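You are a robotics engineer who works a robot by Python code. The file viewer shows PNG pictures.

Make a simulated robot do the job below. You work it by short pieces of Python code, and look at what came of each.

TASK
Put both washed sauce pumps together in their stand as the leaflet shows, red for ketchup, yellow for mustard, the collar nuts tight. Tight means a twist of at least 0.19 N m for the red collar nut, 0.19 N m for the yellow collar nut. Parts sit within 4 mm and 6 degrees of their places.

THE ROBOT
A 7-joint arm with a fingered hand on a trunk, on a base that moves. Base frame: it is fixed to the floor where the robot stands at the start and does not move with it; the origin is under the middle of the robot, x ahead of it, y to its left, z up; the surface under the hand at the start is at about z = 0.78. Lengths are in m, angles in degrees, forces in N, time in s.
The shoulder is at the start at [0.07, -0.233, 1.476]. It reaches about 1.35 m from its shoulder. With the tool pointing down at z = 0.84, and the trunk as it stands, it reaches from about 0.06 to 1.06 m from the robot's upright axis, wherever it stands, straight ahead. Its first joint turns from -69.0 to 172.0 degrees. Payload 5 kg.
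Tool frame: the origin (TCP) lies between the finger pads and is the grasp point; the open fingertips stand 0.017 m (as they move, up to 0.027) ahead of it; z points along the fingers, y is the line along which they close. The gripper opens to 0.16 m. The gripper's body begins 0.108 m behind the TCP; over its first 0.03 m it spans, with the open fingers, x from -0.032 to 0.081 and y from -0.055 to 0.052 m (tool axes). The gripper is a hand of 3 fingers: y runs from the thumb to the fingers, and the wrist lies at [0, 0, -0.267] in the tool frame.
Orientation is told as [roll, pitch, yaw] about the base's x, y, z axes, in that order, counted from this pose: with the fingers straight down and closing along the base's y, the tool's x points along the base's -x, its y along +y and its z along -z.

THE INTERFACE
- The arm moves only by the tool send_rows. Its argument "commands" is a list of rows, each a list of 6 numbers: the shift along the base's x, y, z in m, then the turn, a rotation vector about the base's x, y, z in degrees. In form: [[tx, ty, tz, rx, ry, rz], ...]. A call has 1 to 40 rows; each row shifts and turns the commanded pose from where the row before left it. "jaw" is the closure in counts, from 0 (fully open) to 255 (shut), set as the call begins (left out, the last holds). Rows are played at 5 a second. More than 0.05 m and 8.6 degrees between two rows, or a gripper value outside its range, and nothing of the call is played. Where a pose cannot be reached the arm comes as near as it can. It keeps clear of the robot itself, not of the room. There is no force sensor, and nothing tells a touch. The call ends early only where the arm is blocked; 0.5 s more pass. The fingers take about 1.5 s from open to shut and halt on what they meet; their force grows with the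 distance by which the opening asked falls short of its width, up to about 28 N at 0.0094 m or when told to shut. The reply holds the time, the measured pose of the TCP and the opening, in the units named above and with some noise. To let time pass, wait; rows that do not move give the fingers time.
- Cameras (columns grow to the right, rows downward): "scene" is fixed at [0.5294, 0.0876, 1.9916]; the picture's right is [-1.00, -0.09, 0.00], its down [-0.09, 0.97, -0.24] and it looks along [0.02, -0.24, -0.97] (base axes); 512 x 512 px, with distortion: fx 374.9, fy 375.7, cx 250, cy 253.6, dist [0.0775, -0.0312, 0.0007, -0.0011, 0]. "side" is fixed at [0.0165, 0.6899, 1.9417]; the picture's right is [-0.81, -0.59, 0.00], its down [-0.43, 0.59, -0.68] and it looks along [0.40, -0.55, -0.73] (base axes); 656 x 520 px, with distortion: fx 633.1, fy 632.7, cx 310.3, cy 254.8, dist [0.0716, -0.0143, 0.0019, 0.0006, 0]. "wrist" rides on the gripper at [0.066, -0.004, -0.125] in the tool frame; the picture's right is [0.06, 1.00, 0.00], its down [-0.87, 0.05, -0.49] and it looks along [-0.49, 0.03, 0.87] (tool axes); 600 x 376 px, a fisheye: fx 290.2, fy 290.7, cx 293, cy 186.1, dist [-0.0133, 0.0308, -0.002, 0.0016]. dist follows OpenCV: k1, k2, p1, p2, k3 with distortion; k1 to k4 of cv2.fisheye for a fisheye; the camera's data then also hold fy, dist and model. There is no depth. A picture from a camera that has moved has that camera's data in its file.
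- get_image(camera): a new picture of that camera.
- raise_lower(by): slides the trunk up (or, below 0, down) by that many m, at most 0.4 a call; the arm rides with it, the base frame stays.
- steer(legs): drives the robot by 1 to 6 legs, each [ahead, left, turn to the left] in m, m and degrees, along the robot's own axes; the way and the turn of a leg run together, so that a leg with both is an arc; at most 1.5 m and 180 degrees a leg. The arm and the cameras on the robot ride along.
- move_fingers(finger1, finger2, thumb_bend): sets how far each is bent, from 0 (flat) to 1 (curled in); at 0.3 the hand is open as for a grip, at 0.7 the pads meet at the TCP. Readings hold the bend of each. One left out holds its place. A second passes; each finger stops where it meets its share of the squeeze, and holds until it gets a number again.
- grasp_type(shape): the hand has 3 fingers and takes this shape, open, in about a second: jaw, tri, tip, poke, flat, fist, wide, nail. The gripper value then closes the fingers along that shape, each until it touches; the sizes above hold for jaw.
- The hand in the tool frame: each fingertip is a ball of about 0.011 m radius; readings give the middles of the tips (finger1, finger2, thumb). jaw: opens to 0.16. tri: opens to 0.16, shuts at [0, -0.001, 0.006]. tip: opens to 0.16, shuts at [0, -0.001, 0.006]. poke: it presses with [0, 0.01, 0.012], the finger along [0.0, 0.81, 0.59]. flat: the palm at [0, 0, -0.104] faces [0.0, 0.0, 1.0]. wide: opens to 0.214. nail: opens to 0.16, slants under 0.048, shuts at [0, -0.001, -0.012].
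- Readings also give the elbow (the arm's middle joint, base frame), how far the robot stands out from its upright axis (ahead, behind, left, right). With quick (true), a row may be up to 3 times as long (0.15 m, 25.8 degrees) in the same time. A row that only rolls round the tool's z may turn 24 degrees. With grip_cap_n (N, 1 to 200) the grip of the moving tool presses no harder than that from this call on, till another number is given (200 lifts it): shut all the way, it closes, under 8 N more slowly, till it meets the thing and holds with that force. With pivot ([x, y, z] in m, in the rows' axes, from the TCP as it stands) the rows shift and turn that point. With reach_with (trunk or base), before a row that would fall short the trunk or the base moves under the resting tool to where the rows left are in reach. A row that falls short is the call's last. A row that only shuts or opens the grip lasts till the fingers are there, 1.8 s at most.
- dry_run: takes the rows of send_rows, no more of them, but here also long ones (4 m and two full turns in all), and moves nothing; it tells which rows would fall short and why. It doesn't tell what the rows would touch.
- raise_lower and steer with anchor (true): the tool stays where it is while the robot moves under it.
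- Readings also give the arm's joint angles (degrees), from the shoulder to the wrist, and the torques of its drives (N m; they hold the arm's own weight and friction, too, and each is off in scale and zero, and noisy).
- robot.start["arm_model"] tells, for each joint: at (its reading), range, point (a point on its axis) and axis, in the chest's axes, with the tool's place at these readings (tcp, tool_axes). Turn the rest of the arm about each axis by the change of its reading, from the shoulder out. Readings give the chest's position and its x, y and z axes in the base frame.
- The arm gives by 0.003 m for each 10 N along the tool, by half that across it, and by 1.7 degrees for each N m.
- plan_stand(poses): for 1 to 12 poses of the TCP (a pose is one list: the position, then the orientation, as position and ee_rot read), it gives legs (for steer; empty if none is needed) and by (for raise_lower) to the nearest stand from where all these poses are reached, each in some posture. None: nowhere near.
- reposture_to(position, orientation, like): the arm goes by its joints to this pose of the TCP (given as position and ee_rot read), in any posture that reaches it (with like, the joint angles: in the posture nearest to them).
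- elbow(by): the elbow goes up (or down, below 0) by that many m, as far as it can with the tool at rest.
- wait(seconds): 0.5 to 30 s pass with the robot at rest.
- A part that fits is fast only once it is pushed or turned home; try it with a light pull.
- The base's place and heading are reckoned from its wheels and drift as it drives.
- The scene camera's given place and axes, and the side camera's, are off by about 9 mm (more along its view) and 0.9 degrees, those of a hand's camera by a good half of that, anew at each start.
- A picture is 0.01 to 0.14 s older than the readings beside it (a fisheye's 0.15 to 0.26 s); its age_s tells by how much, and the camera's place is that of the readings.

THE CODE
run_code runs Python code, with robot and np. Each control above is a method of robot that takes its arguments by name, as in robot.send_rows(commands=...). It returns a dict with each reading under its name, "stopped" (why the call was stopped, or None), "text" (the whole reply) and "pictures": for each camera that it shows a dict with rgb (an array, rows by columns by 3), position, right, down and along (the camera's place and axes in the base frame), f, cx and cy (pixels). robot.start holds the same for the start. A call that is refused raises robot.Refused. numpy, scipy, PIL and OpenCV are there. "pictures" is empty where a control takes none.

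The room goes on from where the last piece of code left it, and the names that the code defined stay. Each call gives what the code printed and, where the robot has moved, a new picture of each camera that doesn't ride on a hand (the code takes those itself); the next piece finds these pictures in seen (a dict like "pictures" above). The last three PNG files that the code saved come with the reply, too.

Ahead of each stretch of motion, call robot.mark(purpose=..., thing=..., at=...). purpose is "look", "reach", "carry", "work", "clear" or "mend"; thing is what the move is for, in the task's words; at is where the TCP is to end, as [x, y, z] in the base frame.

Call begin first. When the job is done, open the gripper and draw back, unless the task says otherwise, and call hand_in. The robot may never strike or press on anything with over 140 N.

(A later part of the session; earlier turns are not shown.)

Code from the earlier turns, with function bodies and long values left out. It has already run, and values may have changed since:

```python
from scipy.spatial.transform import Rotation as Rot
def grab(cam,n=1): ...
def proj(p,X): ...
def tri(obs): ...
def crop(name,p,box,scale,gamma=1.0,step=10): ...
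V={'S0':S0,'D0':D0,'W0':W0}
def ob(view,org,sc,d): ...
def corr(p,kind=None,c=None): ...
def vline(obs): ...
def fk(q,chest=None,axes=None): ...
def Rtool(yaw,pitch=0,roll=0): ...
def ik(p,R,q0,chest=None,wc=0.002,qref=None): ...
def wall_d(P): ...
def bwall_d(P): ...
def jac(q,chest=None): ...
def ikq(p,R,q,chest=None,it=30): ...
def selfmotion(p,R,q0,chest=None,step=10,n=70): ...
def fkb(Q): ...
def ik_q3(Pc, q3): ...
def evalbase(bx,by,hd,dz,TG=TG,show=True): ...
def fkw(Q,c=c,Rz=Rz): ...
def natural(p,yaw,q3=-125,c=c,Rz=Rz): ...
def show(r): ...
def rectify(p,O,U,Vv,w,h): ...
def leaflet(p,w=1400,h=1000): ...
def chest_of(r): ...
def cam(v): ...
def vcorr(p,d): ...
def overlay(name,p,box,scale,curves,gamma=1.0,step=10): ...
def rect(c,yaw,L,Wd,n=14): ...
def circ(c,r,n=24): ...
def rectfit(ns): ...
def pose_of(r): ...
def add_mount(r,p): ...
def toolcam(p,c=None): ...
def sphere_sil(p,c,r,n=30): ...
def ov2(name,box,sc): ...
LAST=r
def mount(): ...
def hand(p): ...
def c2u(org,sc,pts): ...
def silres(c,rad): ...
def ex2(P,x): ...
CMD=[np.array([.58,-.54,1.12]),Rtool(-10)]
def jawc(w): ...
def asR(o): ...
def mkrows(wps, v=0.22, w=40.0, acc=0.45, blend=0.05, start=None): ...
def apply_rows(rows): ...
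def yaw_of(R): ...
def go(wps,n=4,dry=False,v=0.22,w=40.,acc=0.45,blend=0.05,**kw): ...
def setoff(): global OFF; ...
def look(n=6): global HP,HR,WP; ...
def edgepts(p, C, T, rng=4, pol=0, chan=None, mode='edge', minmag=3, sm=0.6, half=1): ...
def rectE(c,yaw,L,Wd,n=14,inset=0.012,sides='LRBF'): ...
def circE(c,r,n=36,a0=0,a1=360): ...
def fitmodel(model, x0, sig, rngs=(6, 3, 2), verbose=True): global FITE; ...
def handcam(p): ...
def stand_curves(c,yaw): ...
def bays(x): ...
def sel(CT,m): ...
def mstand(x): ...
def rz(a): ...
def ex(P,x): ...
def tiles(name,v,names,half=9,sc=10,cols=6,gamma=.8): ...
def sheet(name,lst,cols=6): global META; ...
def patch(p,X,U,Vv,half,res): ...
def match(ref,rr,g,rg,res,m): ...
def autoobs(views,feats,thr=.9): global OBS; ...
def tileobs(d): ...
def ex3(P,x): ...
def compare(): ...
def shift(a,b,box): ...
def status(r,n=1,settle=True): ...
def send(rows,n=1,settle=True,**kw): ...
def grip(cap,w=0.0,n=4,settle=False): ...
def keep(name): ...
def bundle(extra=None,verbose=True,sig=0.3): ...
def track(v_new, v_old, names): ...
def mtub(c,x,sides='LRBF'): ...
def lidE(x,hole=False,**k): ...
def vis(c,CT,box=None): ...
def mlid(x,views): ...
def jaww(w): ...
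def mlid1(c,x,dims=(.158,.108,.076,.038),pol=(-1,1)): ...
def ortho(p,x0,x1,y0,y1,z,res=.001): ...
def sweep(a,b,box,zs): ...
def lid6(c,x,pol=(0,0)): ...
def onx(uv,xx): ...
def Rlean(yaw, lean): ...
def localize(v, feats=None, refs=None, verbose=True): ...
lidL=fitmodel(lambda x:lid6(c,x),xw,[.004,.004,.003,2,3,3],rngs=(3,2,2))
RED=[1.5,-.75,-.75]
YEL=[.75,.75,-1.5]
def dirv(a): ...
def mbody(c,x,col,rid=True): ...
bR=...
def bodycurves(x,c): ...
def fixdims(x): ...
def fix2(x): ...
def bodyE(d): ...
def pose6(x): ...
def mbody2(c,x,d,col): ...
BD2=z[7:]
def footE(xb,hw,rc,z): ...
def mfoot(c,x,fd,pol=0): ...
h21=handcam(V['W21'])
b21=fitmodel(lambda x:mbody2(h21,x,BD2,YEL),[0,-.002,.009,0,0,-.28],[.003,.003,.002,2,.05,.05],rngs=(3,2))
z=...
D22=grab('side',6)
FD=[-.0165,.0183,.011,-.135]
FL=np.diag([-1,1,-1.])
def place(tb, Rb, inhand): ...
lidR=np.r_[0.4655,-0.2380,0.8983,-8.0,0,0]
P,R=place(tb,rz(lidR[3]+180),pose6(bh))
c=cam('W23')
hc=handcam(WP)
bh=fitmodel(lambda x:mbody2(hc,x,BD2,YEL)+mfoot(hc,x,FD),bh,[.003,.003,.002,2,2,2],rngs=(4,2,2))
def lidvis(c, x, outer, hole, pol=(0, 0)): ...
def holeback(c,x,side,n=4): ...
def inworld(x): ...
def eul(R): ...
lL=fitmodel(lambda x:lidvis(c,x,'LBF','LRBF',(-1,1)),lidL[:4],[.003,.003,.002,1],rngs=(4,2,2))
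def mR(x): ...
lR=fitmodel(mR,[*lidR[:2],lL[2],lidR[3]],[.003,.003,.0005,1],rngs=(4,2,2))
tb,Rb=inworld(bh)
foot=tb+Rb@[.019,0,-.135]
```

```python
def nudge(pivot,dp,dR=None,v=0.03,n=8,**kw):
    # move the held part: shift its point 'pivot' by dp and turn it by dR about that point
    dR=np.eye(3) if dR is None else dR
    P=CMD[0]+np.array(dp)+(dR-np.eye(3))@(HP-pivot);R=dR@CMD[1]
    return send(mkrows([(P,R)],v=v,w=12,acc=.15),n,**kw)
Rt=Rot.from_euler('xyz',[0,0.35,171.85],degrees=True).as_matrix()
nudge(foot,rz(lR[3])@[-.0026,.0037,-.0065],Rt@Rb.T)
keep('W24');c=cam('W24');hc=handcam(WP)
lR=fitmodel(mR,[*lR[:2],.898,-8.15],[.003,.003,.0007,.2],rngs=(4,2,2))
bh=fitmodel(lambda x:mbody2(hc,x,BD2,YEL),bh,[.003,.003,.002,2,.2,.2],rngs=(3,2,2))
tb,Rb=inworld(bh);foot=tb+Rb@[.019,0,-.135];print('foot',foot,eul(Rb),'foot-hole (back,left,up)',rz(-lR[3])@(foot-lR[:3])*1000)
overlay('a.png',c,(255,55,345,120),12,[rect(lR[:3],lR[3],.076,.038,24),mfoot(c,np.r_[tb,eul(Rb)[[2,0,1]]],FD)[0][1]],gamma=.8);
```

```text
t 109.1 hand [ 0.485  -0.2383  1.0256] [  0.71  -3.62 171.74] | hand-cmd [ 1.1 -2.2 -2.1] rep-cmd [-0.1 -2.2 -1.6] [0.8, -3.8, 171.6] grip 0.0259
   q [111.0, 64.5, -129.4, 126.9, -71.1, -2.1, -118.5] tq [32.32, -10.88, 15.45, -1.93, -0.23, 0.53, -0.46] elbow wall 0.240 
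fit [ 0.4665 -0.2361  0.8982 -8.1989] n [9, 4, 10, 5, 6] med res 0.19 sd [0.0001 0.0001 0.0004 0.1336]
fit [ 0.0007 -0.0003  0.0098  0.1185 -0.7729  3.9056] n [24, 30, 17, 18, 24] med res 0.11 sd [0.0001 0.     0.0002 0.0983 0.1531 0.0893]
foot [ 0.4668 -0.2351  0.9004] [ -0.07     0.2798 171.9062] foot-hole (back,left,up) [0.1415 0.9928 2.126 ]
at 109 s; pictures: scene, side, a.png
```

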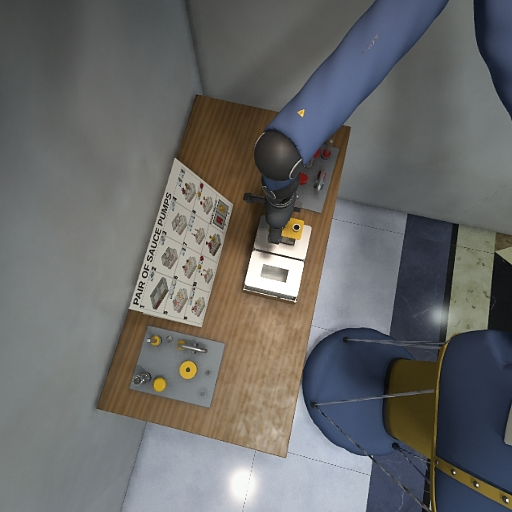

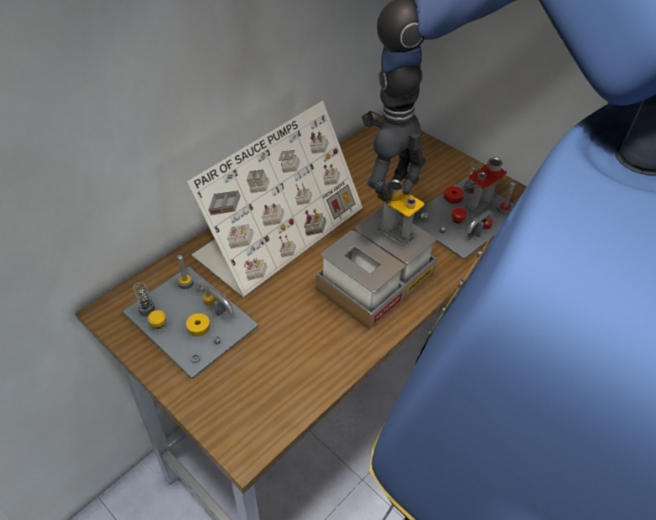

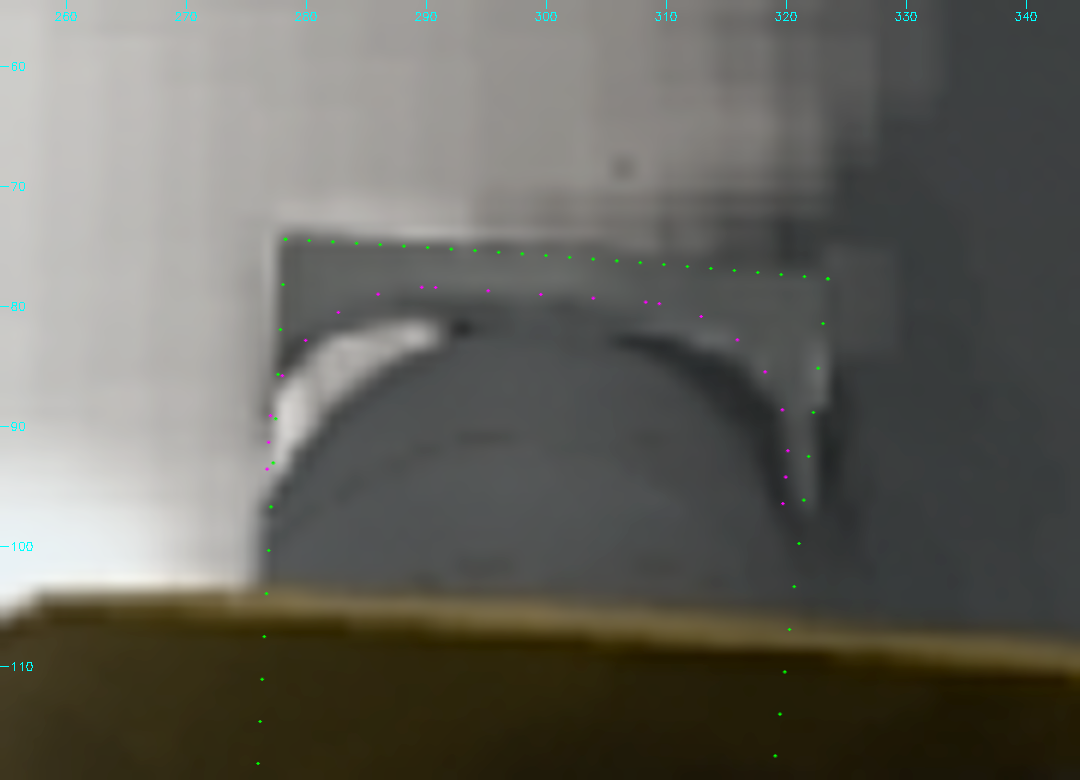

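```python
def meas_body(col,lid,mfun,name='a.png'):
    global c,hc,bh,tb,Rb,foot
    c=cam(WP);hc=handcam(WP)
    l=fitmodel(mfun,lid,[.003,.003,.0007,.2],rngs=(4,2,2))
    bh=fitmodel(lambda x:mbody2(hc,x,BD2,col),bh,[.003,.003,.002,2,.3,.3],rngs=(3,2,2))
    tb,Rb=inworld(bh);foot=tb+Rb@[.019,0,-.135];print('foot',foot,eul(Rb),'foot-hole (back,left,up)',rz(-l[3])@(foot-l[:3])*1000)
    overlay(name,c,(255,55,345,120),12,[rect(l[:3],l[3],.076,.038,24),mfoot(c,np.r_[tb,eul(Rb)[[2,0,1]]],FD)[0][1]],gamma=.8)
    return l
nudge(foot,rz(lR[3])@[.0016,-.0012,0])
lR=meas_body(YEL,lR,mR)
```

```text
t 110.3 hand [ 0.4854 -0.2393  1.025 ] [  0.59  -3.63 171.75] | hand-cmd [ 0.1 -1.7 -2.7] rep-cmd [ 0.7 -3.  -1.7] [0.8, -3.8, 171.7] grip 0.026
   q [111.0, 64.5, -129.3, 126.6, -71.1, -2.0, -118.8] tq [31.5, -11.09, 14.29, -1.54, -0.34, 0.34, -0.36] elbow wall 0.240 
fit [ 0.4653 -0.2353  0.8974 -8.2629] n [9, 5, 11, 5, 6] med res 0.15 sd [0.0001 0.0001 0.0004 0.1403]
fit [ 0.0007 -0.0003  0.0099  0.1645 -0.8319  3.7406] n [24, 30, 17, 19, 24] med res 0.20 sd [0.0001 0.     0.0002 0.1062 0.1783 0.0945]
foot [ 0.467  -0.2356  0.8998] [ -0.2521   0.1102 171.9549] foot-hole (back,left,up) [ 1.7227 -0.0969  2.4211]
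at 110 s; pictures: scene, side, a.png
```

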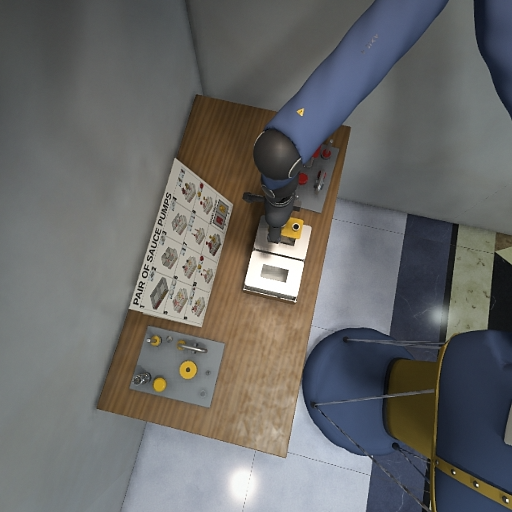

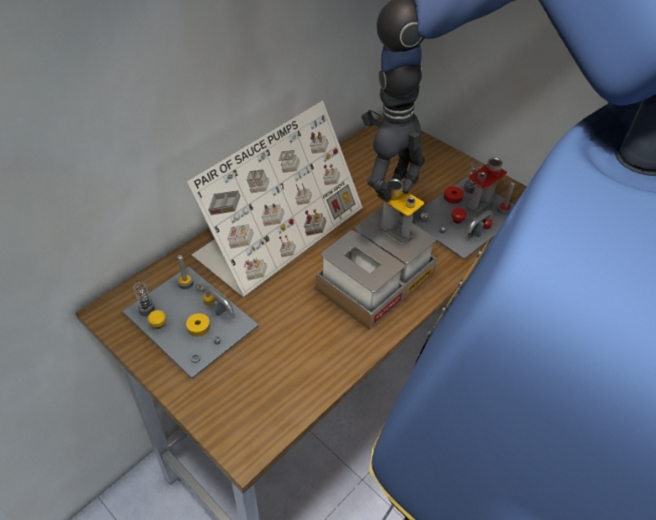

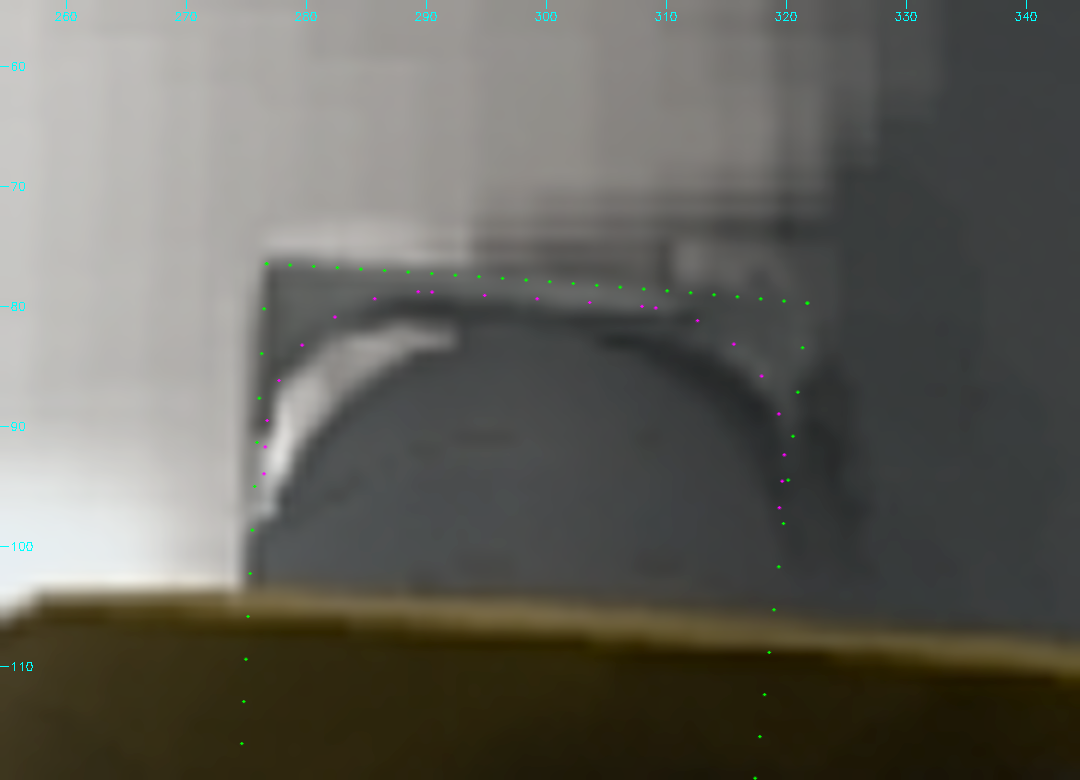

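```python
nudge(foot,[0,0,-.012],v=0.015)
lR=meas_body(YEL,lR,mR)
```

```text
t 112.1 hand [ 0.4859 -0.2399  1.0141] [  0.62  -3.65 171.78] | hand-cmd [ 0.6 -2.4 -1.6] rep-cmd [-0.2 -1.8 -1.6] [0.8, -3.8, 171.7] grip 0.026
   q [109.7, 64.4, -129.4, 126.1, -70.2, -3.0, -119.1] tq [32.29, -10.47, 15.32, -1.33, -0.32, 0.33, -0.28] elbow wall 0.240 
fit [ 0.4664 -0.236   0.8984 -8.2278] n [9, 5, 9, 5, 6] med res 0.19 sd [0.0001 0.0001 0.0005 0.1444]
fit [ 0.0007 -0.0003  0.0099  0.1417 -0.7692  3.7846] n [24, 30, 16, 18, 24] med res 0.11 sd [0.0001 0.     0.0002 0.1029 0.1703 0.089 ]
foot [ 0.4674 -0.2365  0.8889] [ -0.1643   0.1295 171.9663] foot-hole (back,left,up) [ 1.125  -0.38   -9.4138]
at 112 s; pictures: scene, side, a.png
```

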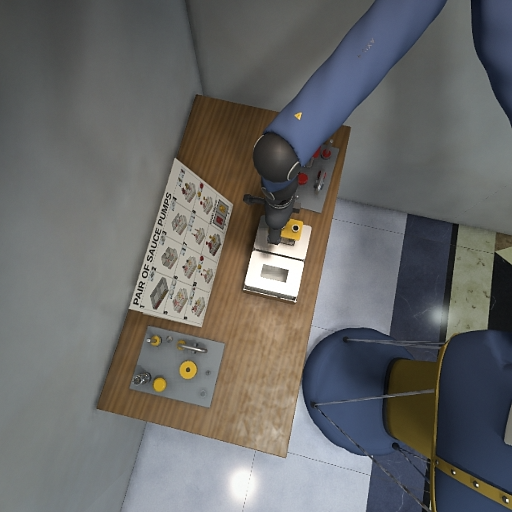

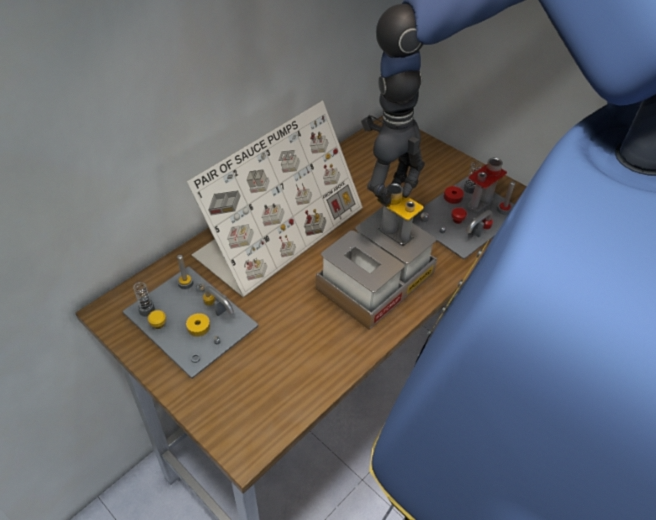

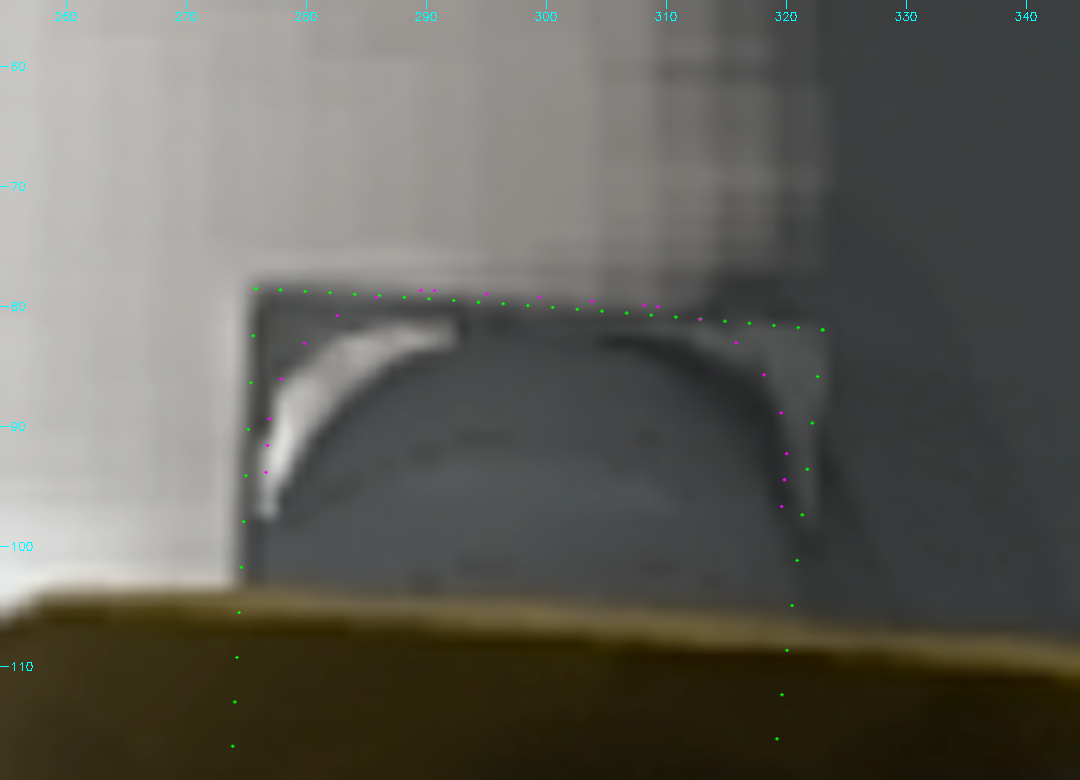

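```python
nudge(foot,rz(lR[3])@[-.0006,0.0002,-.086],v=0.05)
keep('W25');c=cam('W25');hc=handcam(WP)
bh=fitmodel(lambda x:mbody2(hc,x,BD2,YEL),bh,[.003,.003,.002,2,.5,.5],rngs=(3,2,2));tb,Rb=inworld(bh);print(tb,eul(Rb))
def mRo(x): return lidvis(c,x,'LBRF','',(0,0))
lR=fitmodel(mRo,lR,[.003,.003,.001,.3],rngs=(4,2,2))
print('flange-lid',rz(-lR[3])@(tb+Rb@[.019,0,-.031]-lR[:3])*1000)
overlay('a.png',c,(0,0,600,376),2,[rect(lR[:3],lR[3],.158,.108,24)],step=20,gamma=.8);
```

```text
t 115.2 hand [ 0.4843 -0.2403  0.929 ] [  0.67  -3.68 171.67] | hand-cmd [-0.4 -3.1 -0.7] rep-cmd [-1.5 -1.3 -1.3] [0.8, -3.8, 171.7] grip 0.0258
   q [97.6, 63.5, -125.8, 121.8, -66.0, -9.4, -122.2] tq [33.14, -3.54, 14.78, 1.16, -0.28, 0.34, -0.44] elbow wall 0.249 
fit [ 0.0009 -0.0005  0.0095  0.1217 -0.7901  3.746 ] n [24, 30, 19, 15, 24] med res 0.11 sd [0.0001 0.     0.0002 0.0831 0.1501 0.0883]
[ 0.4841 -0.2397  0.9386] [ -0.1268   0.0693 171.8361]
fit [ 0.4652 -0.2371  0.9003 -8.2011] n [31] med res 0.09 sd [0.0001 0.0001 0.0001 0.072 ]
flange-lid [0.1496 0.2248 7.2372]
at 115 s; pictures: scene, side, a.png
```

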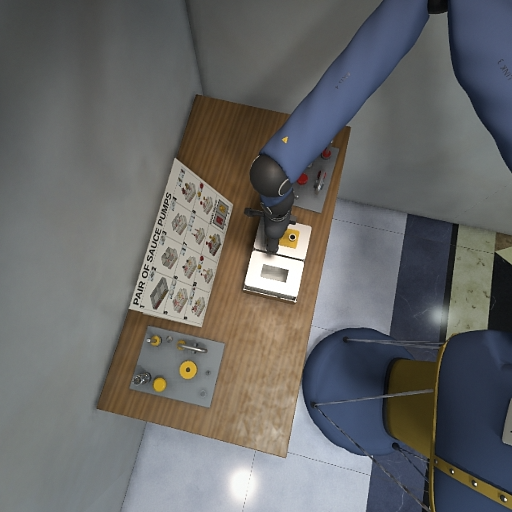

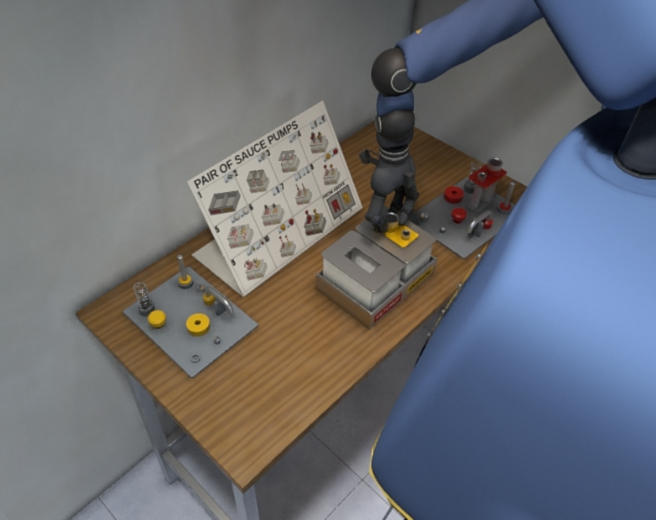

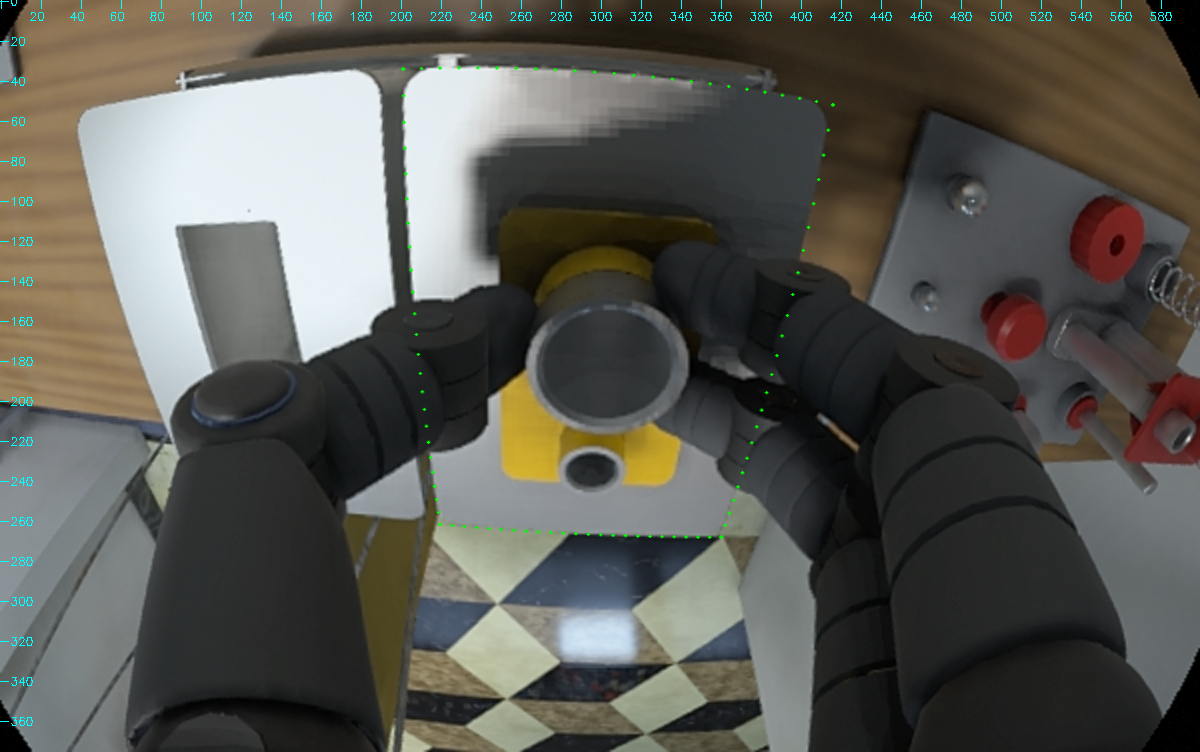

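```python
def meas_fl(col,lid):
    global c,hc,bh,tb,Rb
    c=cam(WP);hc=handcam(WP)
    bh=fitmodel(lambda x:mbody2(hc,x,BD2,col),bh,[.003,.003,.002,2,.5,.5],rngs=(3,2,2));tb,Rb=inworld(bh);print(tb,eul(Rb))
    l=fitmodel(mRo,lid,[.003,.003,.002,.3],rngs=(4,2,2))
    print('flange-lid',rz(-l[3])@(tb+Rb@[.019,0,-.031]-l[:3])*1000);return l
robot.mark(purpose='work',thing='yellow pump body',at=[float(HP[0]),float(HP[1]),0.924])
nudge(tb,[0,0,-.007],v=0.015)
lR=meas_fl(YEL,lR)
```

```text
t 116.5 hand [ 0.4861 -0.2406  0.9231] [  0.71  -3.65 171.76] | hand-cmd [ 1.3 -3.4  0.4] rep-cmd [ 0.5 -2.5  1.7] [0.8, -3.8, 171.7] grip 0.0262
   q [97.1, 63.3, -125.7, 121.3, -65.7, -9.6, -122.4] tq [30.07, -4.35, 12.98, 0.52, 0.22, 0.48, -0.3] elbow wall 0.245 
fit [ 0.0009 -0.0004  0.0098  0.1815 -0.6169  3.5449] n [24, 32, 20, 15, 23] med res 0.10 sd [0.0001 0.     0.0001 0.0869 0.1601 0.0797]
[ 0.4858 -0.24    0.9329] [  0.0817  -0.1026 171.9848]
fit [ 0.4659 -0.2372  0.8986 -8.1335] n [30] med res 0.10 sd [0.0001 0.0001 0.0001 0.0719]
flange-lid [ 1.0519 -0.0295  3.3198]
at 117 s; pictures: scene, side
```

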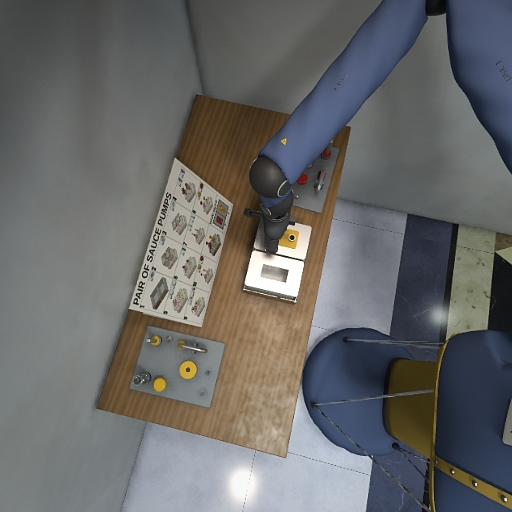

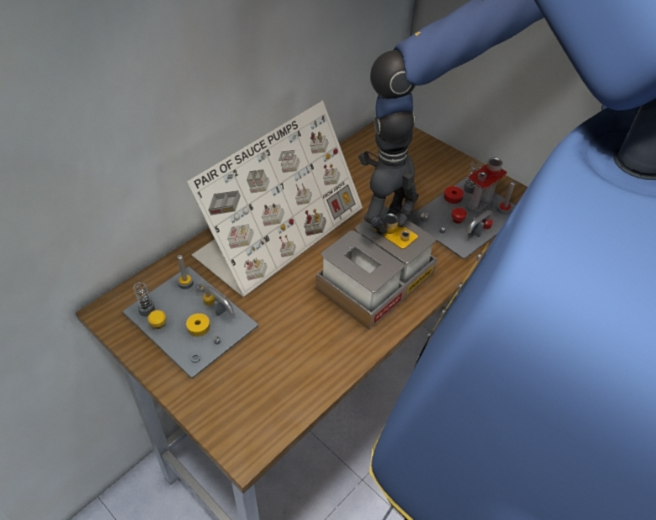

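```python
bodyY=np.r_[tb,eul(Rb)[2]]
OFF=np.array([0.5,-2.3,-1.8])*1e-3
robot.mark(purpose='clear',thing='yellow pump body',at=[float(HP[0]),float(HP[1]),0.975])
send([[0,0,.0015,0,0,0]],jaw=jaww(0.06),settle=False,n=1)
send([[0]*6],jaw=jaww(0.06),settle=False,n=4)
c=cam(WP);bodyY=fitmodel(lambda x:mbody2(c,x,BD2,YEL),[*bodyY,0,0],[.003,.003,.002,2,1,1],rngs=(4,2,2));lR=fitmodel(mRo,lR,[.003,.003,.002,.3],rngs=(4,2,2))
robot.mark(purpose='reach',thing='red pump body',at=[float(bR[0]),float(bR[1]),0.909])
go([([HP[0],HP[1],0.985],171),([0.40,-0.54,0.985],bR[3]+3),([bR[0],bR[1],0.958],bR[3])],n=6,blend=0.06)
keep('W26');c=cam('W26')
b1=fitmodel(lambda x:mbody2(c,x,BD2,RED),bR[:4],[.003,.003,.002,2],rngs=(6,3,2))
overlay('a.png',c,(0,0,600,376),2,[m[1] for m in mbody2(c,b1,BD2,RED)],step=20,gamma=.8);
```

```text
t 117.2 hand [ 0.4843 -0.2392  0.9213] [  0.55  -3.84 171.64] | hand-cmd [-0.4 -2.  -2.9] rep-cmd [ 0.5 -2.8 -0. ] [0.8, -3.8, 171.7] grip 0.0292
   q [97.1, 63.3, -125.7, 121.3, -65.7, -9.5, -122.5] tq [31.36, -4.78, 12.59, -0.02, 0.01, 0.45, -0.35] elbow wall 0.247 
t 118.0 hand [ 0.4843 -0.2394  0.9214] [  0.53  -3.85 171.63] | hand-cmd [-0.4 -2.2 -2.9] rep-cmd [-0.1 -1.9 -0.9] [0.8, -3.9, 171.6] grip 0.06
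   q [97.0, 63.3, -125.7, 121.3, -65.6, -9.5, -122.5] tq [31.83, -3.7, 12.89, 0.26, -0.21, 0.21, -0.36] elbow wall 0.247 
fit [  0.4841  -0.2388   0.9316 171.7947  -0.0345  -0.1456] n [36, 28, 21, 15, 24] med res 0.12 sd [0.0001 0.     0.0002 0.0748 0.1111 0.084 ]
fit [ 0.4643 -0.2358  0.8974 -8.3171] n [34] med res 0.12 sd [0.0001 0.0001 0.0001 0.0723]
t 122.4 hand [ 0.3876 -0.5812  0.9584] [-0.01  0.09 78.38] | hand-cmd [-0.8 -3.1 -1.4] rep-cmd [-1.3 -1.8 -1.1] [0.0, 0.0, 78.4] grip 0.0594
   q [99.4, 94.2, -117.2, 103.3, -72.7, -5.1, -75.2] tq [13.42, -7.52, 16.18, -1.46, -0.2, 0.09, -0.23] elbow wall 0.158 
fit [ 0.3895 -0.582   0.9207 78.3192] n [35, 36, 31, 24, 24] med res 0.10 sd [0.     0.0001 0.0002 0.0742]
at 122 s; pictures: scene, side, a.png
```

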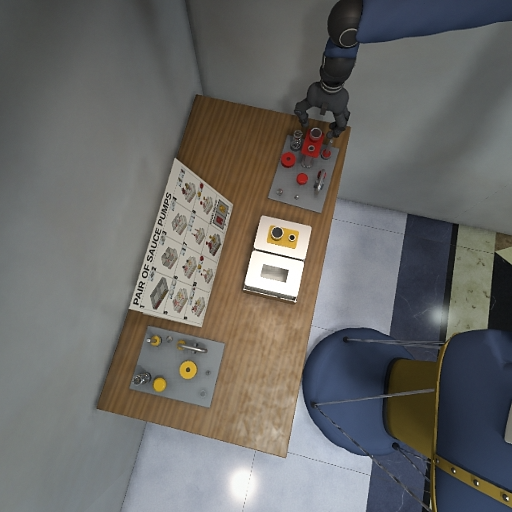

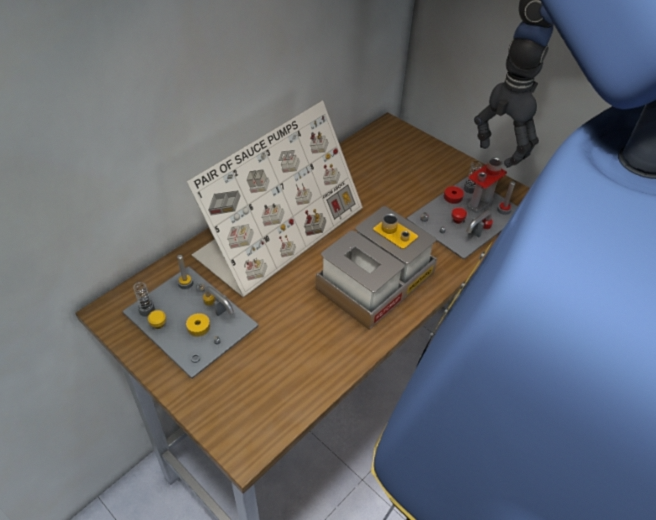

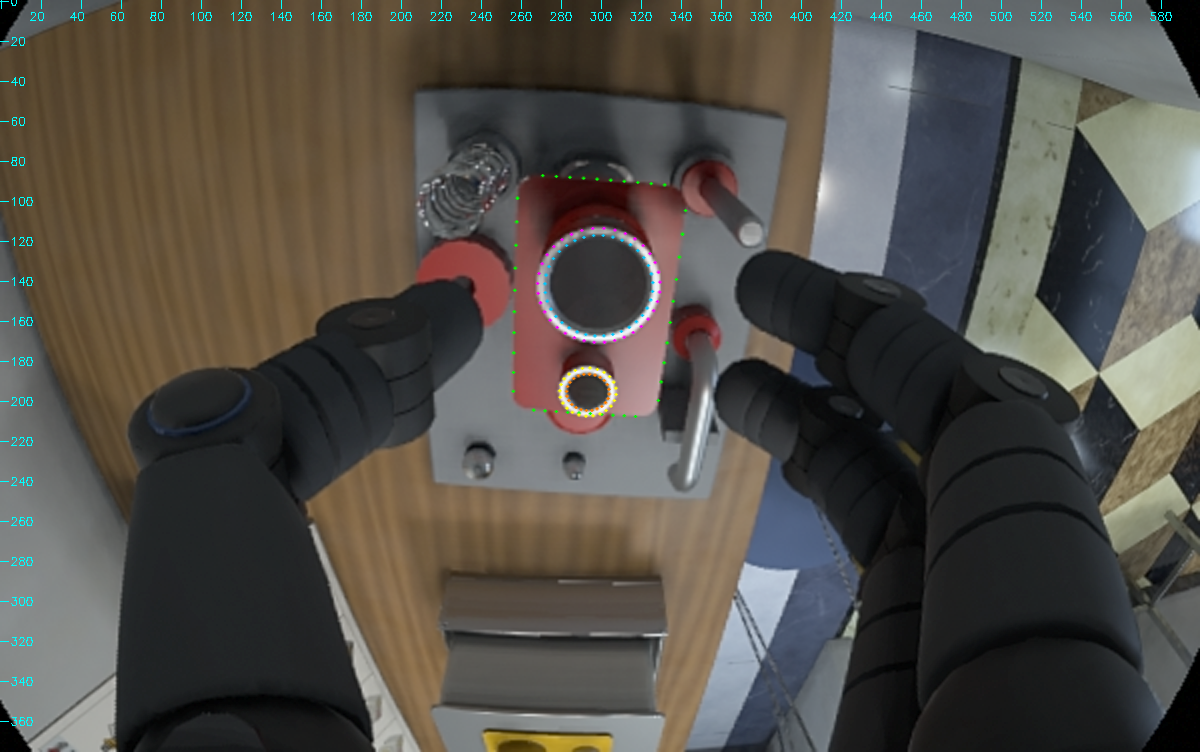

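```python
setoff()
t=b1[:3]-rz(b1[3])@[0,-.001,.0095]
go([(t,b1[3])],v=0.08,n=2,jaw=jaww(0.056),settle=False)
send([[0]*6]*2,settle=False,jaw=255,grip_cap_n=28,n=6);print(LAST['fingertips'])
hc=handcam(WP);bh0=fitmodel(lambda x:mbody2(hc,x,BD2,RED),[0,-.001,.009,0,0,0],[.003,.003,.002,2,2,2],rngs=(6,3,2))
keep('W27')
overlay('a.png',hc,(180,30,420,280),4,[m[1] for m in mbody2(hc,bh0,BD2,RED)],gamma=.7);
```

```text
t 123.6 hand [ 0.3875 -0.5835  0.91  ] [ 0.    0.14 78.39] | hand-cmd [-1.8 -4.8 -2.6] rep-cmd [-2.4 -1.7  0. ] [0.1, 0.0, 78.4] grip 0.0564
   q [95.2, 92.1, -119.7, 101.2, -65.9, -5.2, -75.6] tq [15.98, -3.88, 15.86, -1.7, -0.12, -0.05, -0.34] elbow wall 0.157 
t 126.0 hand [ 0.3878 -0.5833  0.9099] [-0.02  0.11 78.39] | hand-cmd [-1.6 -4.6 -2.7] rep-cmd [-2.1 -1.6 -0.2] [0.0, 0.0, 78.4] grip 0.0264
   q [95.2, 92.1, -119.7, 101.2, -65.9, -5.2, -75.6] tq [15.28, -2.81, 17.06, -1.75, -0.1, 0.14, -0.35] elbow wall 0.157 
[[0.0153, 0.0203, 0.0068], [-0.0156, 0.0217, 0.0062], [-0.0003, -0.0252, 0.0036]]
fit [ 0.0005  0.0001  0.0094  0.0148 -0.4395  0.0006] n [27, 36, 36, 24, 24] med res 0.10 sd [0.0001 0.     0.0001 0.0936 0.1879 0.0667]
at 126 s; pictures: scene, side, a.png
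```

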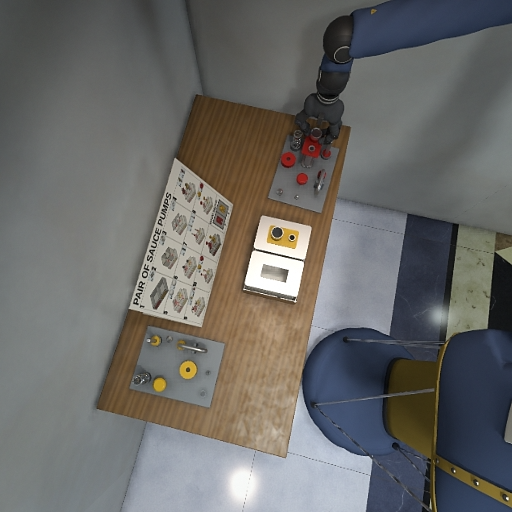

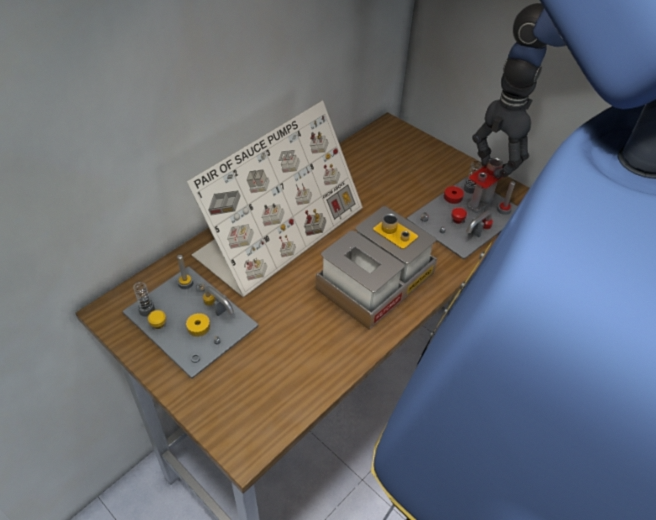

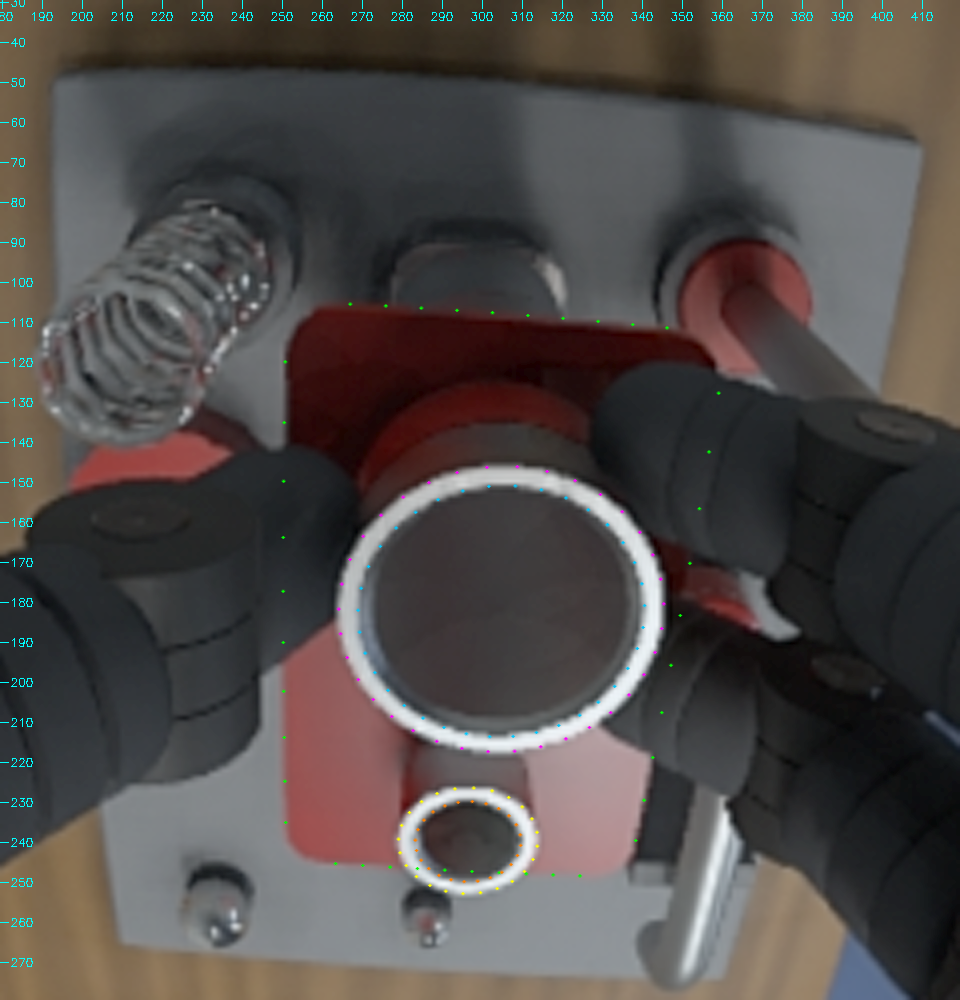

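```python
setoff()
bh=np.array([.0012,.0,.0099,.2,-.75,3.75])
tb=lidL[:3]-0.0185*dirv(lidL[3]+180)+[0,0,.136+.009]
P,R=place(tb,rz(lidL[3]+180),pose6(bh));print(P)
robot.mark(purpose='carry',thing='red pump body',at=[float(P[0]),float(P[1]),0.923])
h0=HP.copy()-OFF;OFF=np.array([0.3,-2.5,-1.5])*1e-3
go([(h0+OFF+[0,0,.02],78.4,.06),(h0+OFF+[0.002,0.003,.085],78.4,.14),([0.445,-0.36,1.078],135),([P[0],P[1],1.078],R),(P,R,0.06)],v=0.2,acc=.3,n=8,blend=.05)
keep('W28');c=cam('W28')
def mL(x): return lidvis(c,x,'BL','',(0,0))+[(c,*sel(rectE(x[:3],x[3],.158,.108,inset=.014,sides='R'),slice(8,14)),dict(pol=0,minmag=3))]+holeback(c,x,'L',5)+[(c,*sel(rectE(x[:3],x[3],.076,.038,n=14,inset=.002,sides='B'),slice(9,14)),dict(pol=0,minmag=4))]
overlay('b.png',c,(0,0,600,376),2,[rect(lidL[:3],lidL[3],.158,.108),rect(lidL[:3],lidL[3],.076,.038)],step=20,gamma=.8)
lL=meas_body(RED,lidL[:4],mL)
```

```text
[ 0.5    -0.1282  1.0333]
t 131.6 hand [ 0.5002 -0.1273  1.0344] [  0.59  -3.86 171.85] | hand-cmd [ 0.6 -1.6 -0.5] rep-cmd [ 0.3 -1.1  2.5] [0.7, -3.9, 171.8] grip 0.026
   q [103.7, 53.9, -119.4, 129.8, -72.7, -1.9, -104.2] tq [36.58, -5.49, 15.06, -1.55, -0.32, 0.51, -0.33] elbow wall 0.304 
fit [ 0.4815 -0.1259  0.9086 -7.7786] n [19, 6, 2, 0] med res 0.11 sd [0.0001 0.0001 0.0004 0.1392]
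fit [ 0.0018  0.0001  0.0093  1.4588 -0.6345  4.152 ] n [24, 36, 31, 22, 23] med res 0.11 sd [0.0001 0.     0.0002 0.0928 0.162  0.0828]
foot [ 0.4809 -0.1247  0.9087] [ -0.1397   0.2799 173.3495] foot-hole (back,left,up) [-0.6715  1.0557  0.1026]
at 132 s; pictures: scene, side, b.png, a.png
```

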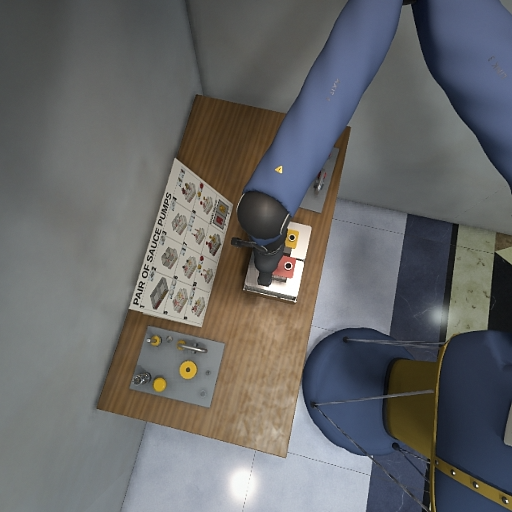

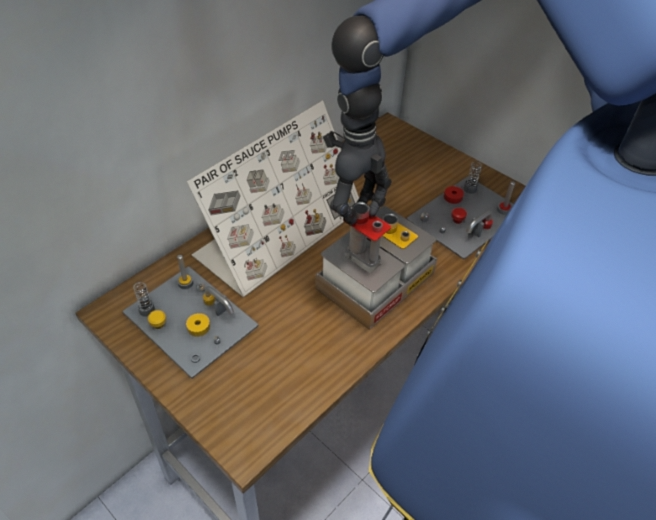

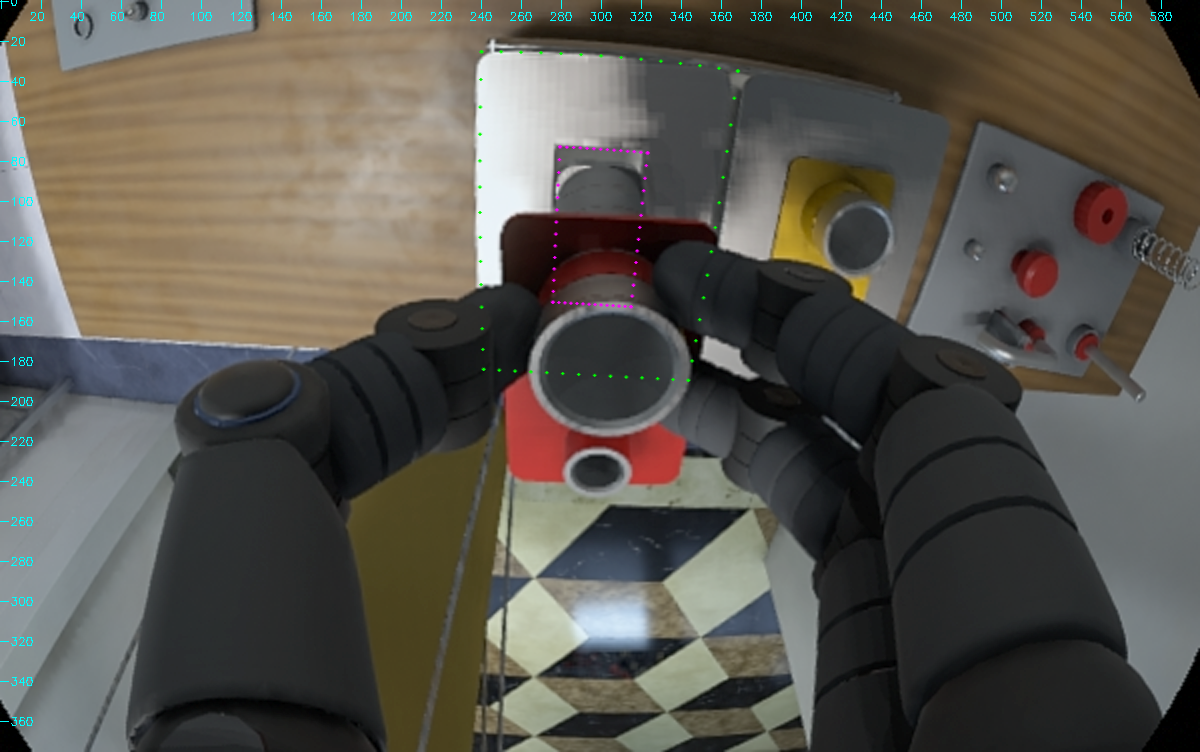

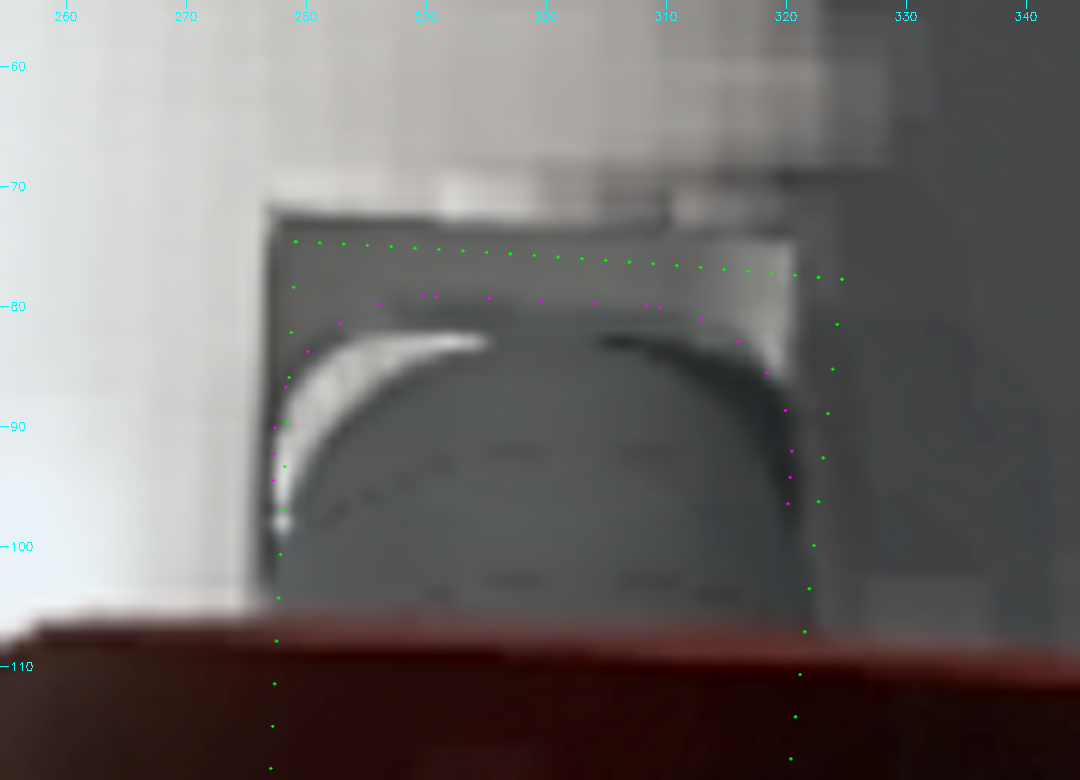

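```python
def mL(x):
    return [(c,*rectE(x[:3],x[3],.076,.038,n=14,inset=.002,sides='B'),dict(pol=1,minmag=4)),(c,*sel(rectE(x[:3],x[3],.076,.038,n=20,inset=.002,sides='L'),slice(15,20)),dict(pol=1,minmag=4)),
            (c,*sel(rectE(x[:3],x[3],.158,.108,inset=.014,sides='L'),slice(8,14)),dict(pol=-1,minmag=5))]
def meas_body(col,lid,mfun,name='a.png'):
    global c,hc,bh,tb,Rb,foot
    c=cam(WP);hc=handcam(WP)
    l=fitmodel(mfun,[*lid[:2],.8984,lid[3]],[.003,.003,.0001,.2],rngs=(3,2,2))
    bh=fitmodel(lambda x:mbody2(hc,x,BD2,col),bh,[.003,.003,.002,2,.3,.3],rngs=(3,2,2))
    tb,Rb=inworld(bh);foot=tb+Rb@[.019,0,-.135];print('foot',foot,eul(Rb),'foot-hole (back,left,up)',rz(-l[3])@(foot-l[:3])*1000)
    overlay(name,c,(255,55,345,120),12,[rect(l[:3],l[3],.076,.038,24),mfoot(c,np.r_[tb,eul(Rb)[[2,0,1]]],FD)[0][1]],gamma=.8)
    return l
lL=meas_body(RED,lidL[:4],mL)
```

```text
fit [ 0.4821 -0.1239  0.8984 -7.8191] n [12, 5, 6] med res 0.12 sd [0.0001 0.0002 0.0001 0.182 ]
fit [ 0.0018  0.0001  0.0093  1.4474 -0.6056  4.1621] n [24, 36, 31, 22, 23] med res 0.11 sd [0.0001 0.     0.0002 0.091  0.1562 0.0798]
foot [ 0.4809 -0.1248  0.9087] [ -0.1101   0.2901 173.3383] foot-hole (back,left,up) [-1.0094 -1.031  10.277 ]
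at 132 s; pictures: a.png
```

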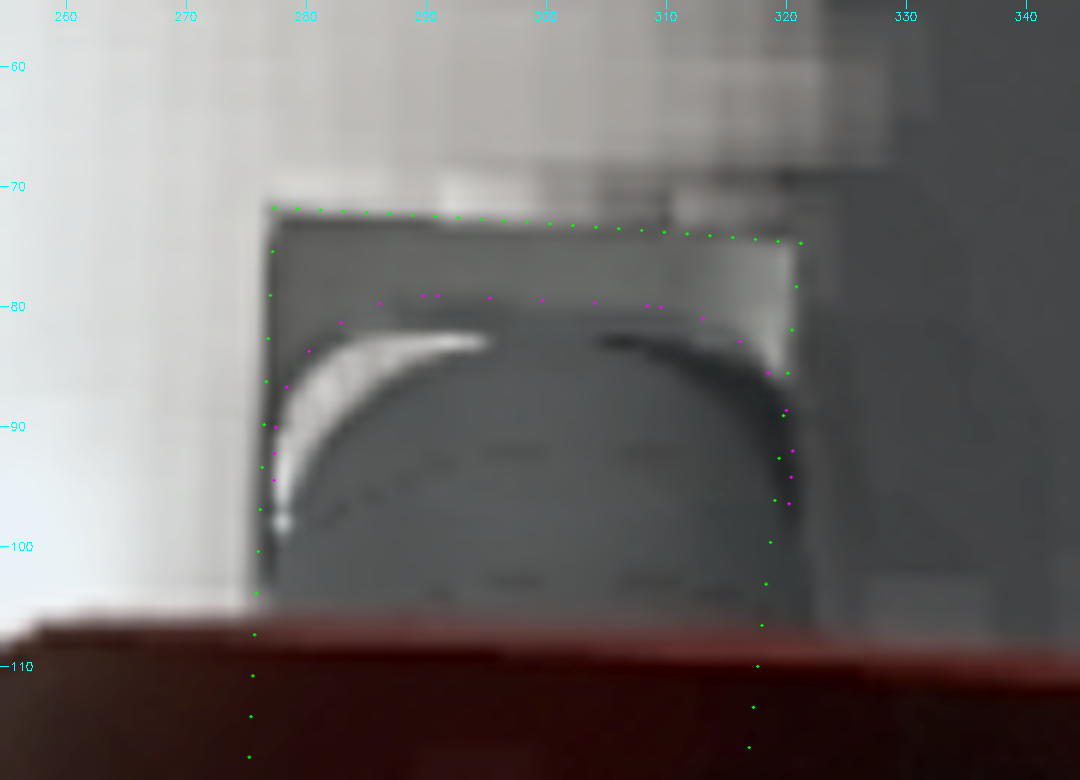

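```python
Rt=Rot.from_euler('xyz',[0,0.2,172.2],degrees=True).as_matrix()
nudge(foot,rz(lL[3])@[.0023,.0008,-.0073],Rt@Rb.T)
lL=meas_body(RED,lL,mL)
```

```text
t 133.2 hand [ 0.5033 -0.127   1.0266] [  0.51  -3.78 170.94] | hand-cmd [ 1.1 -1.6 -0.9] rep-cmd [-0.8 -0.5 -0.4] [0.7, -3.8, 171.0] grip 0.026
   q [102.8, 53.7, -119.5, 129.2, -72.1, -2.6, -103.8] tq [36.62, -4.64, 15.27, -1.42, -0.15, 0.31, -0.29] elbow wall 0.306 
fit [ 0.4829 -0.1248  0.8984 -7.8399] n [6, 4, 6] med res 0.12 sd [0.0001 0.0002 0.0001 0.1828]
fit [ 0.0018  0.0001  0.0093  1.4856 -0.6304  4.1834] n [24, 36, 32, 23, 23] med res 0.11 sd [0.0001 0.     0.0002 0.0928 0.156  0.0821]
foot [ 0.4843 -0.1239  0.9008] [ -0.2163   0.3863 172.4586] foot-hole (back,left,up) [1.3177 1.0085 2.4548]
at 133 s; pictures: scene, side, a.png
```

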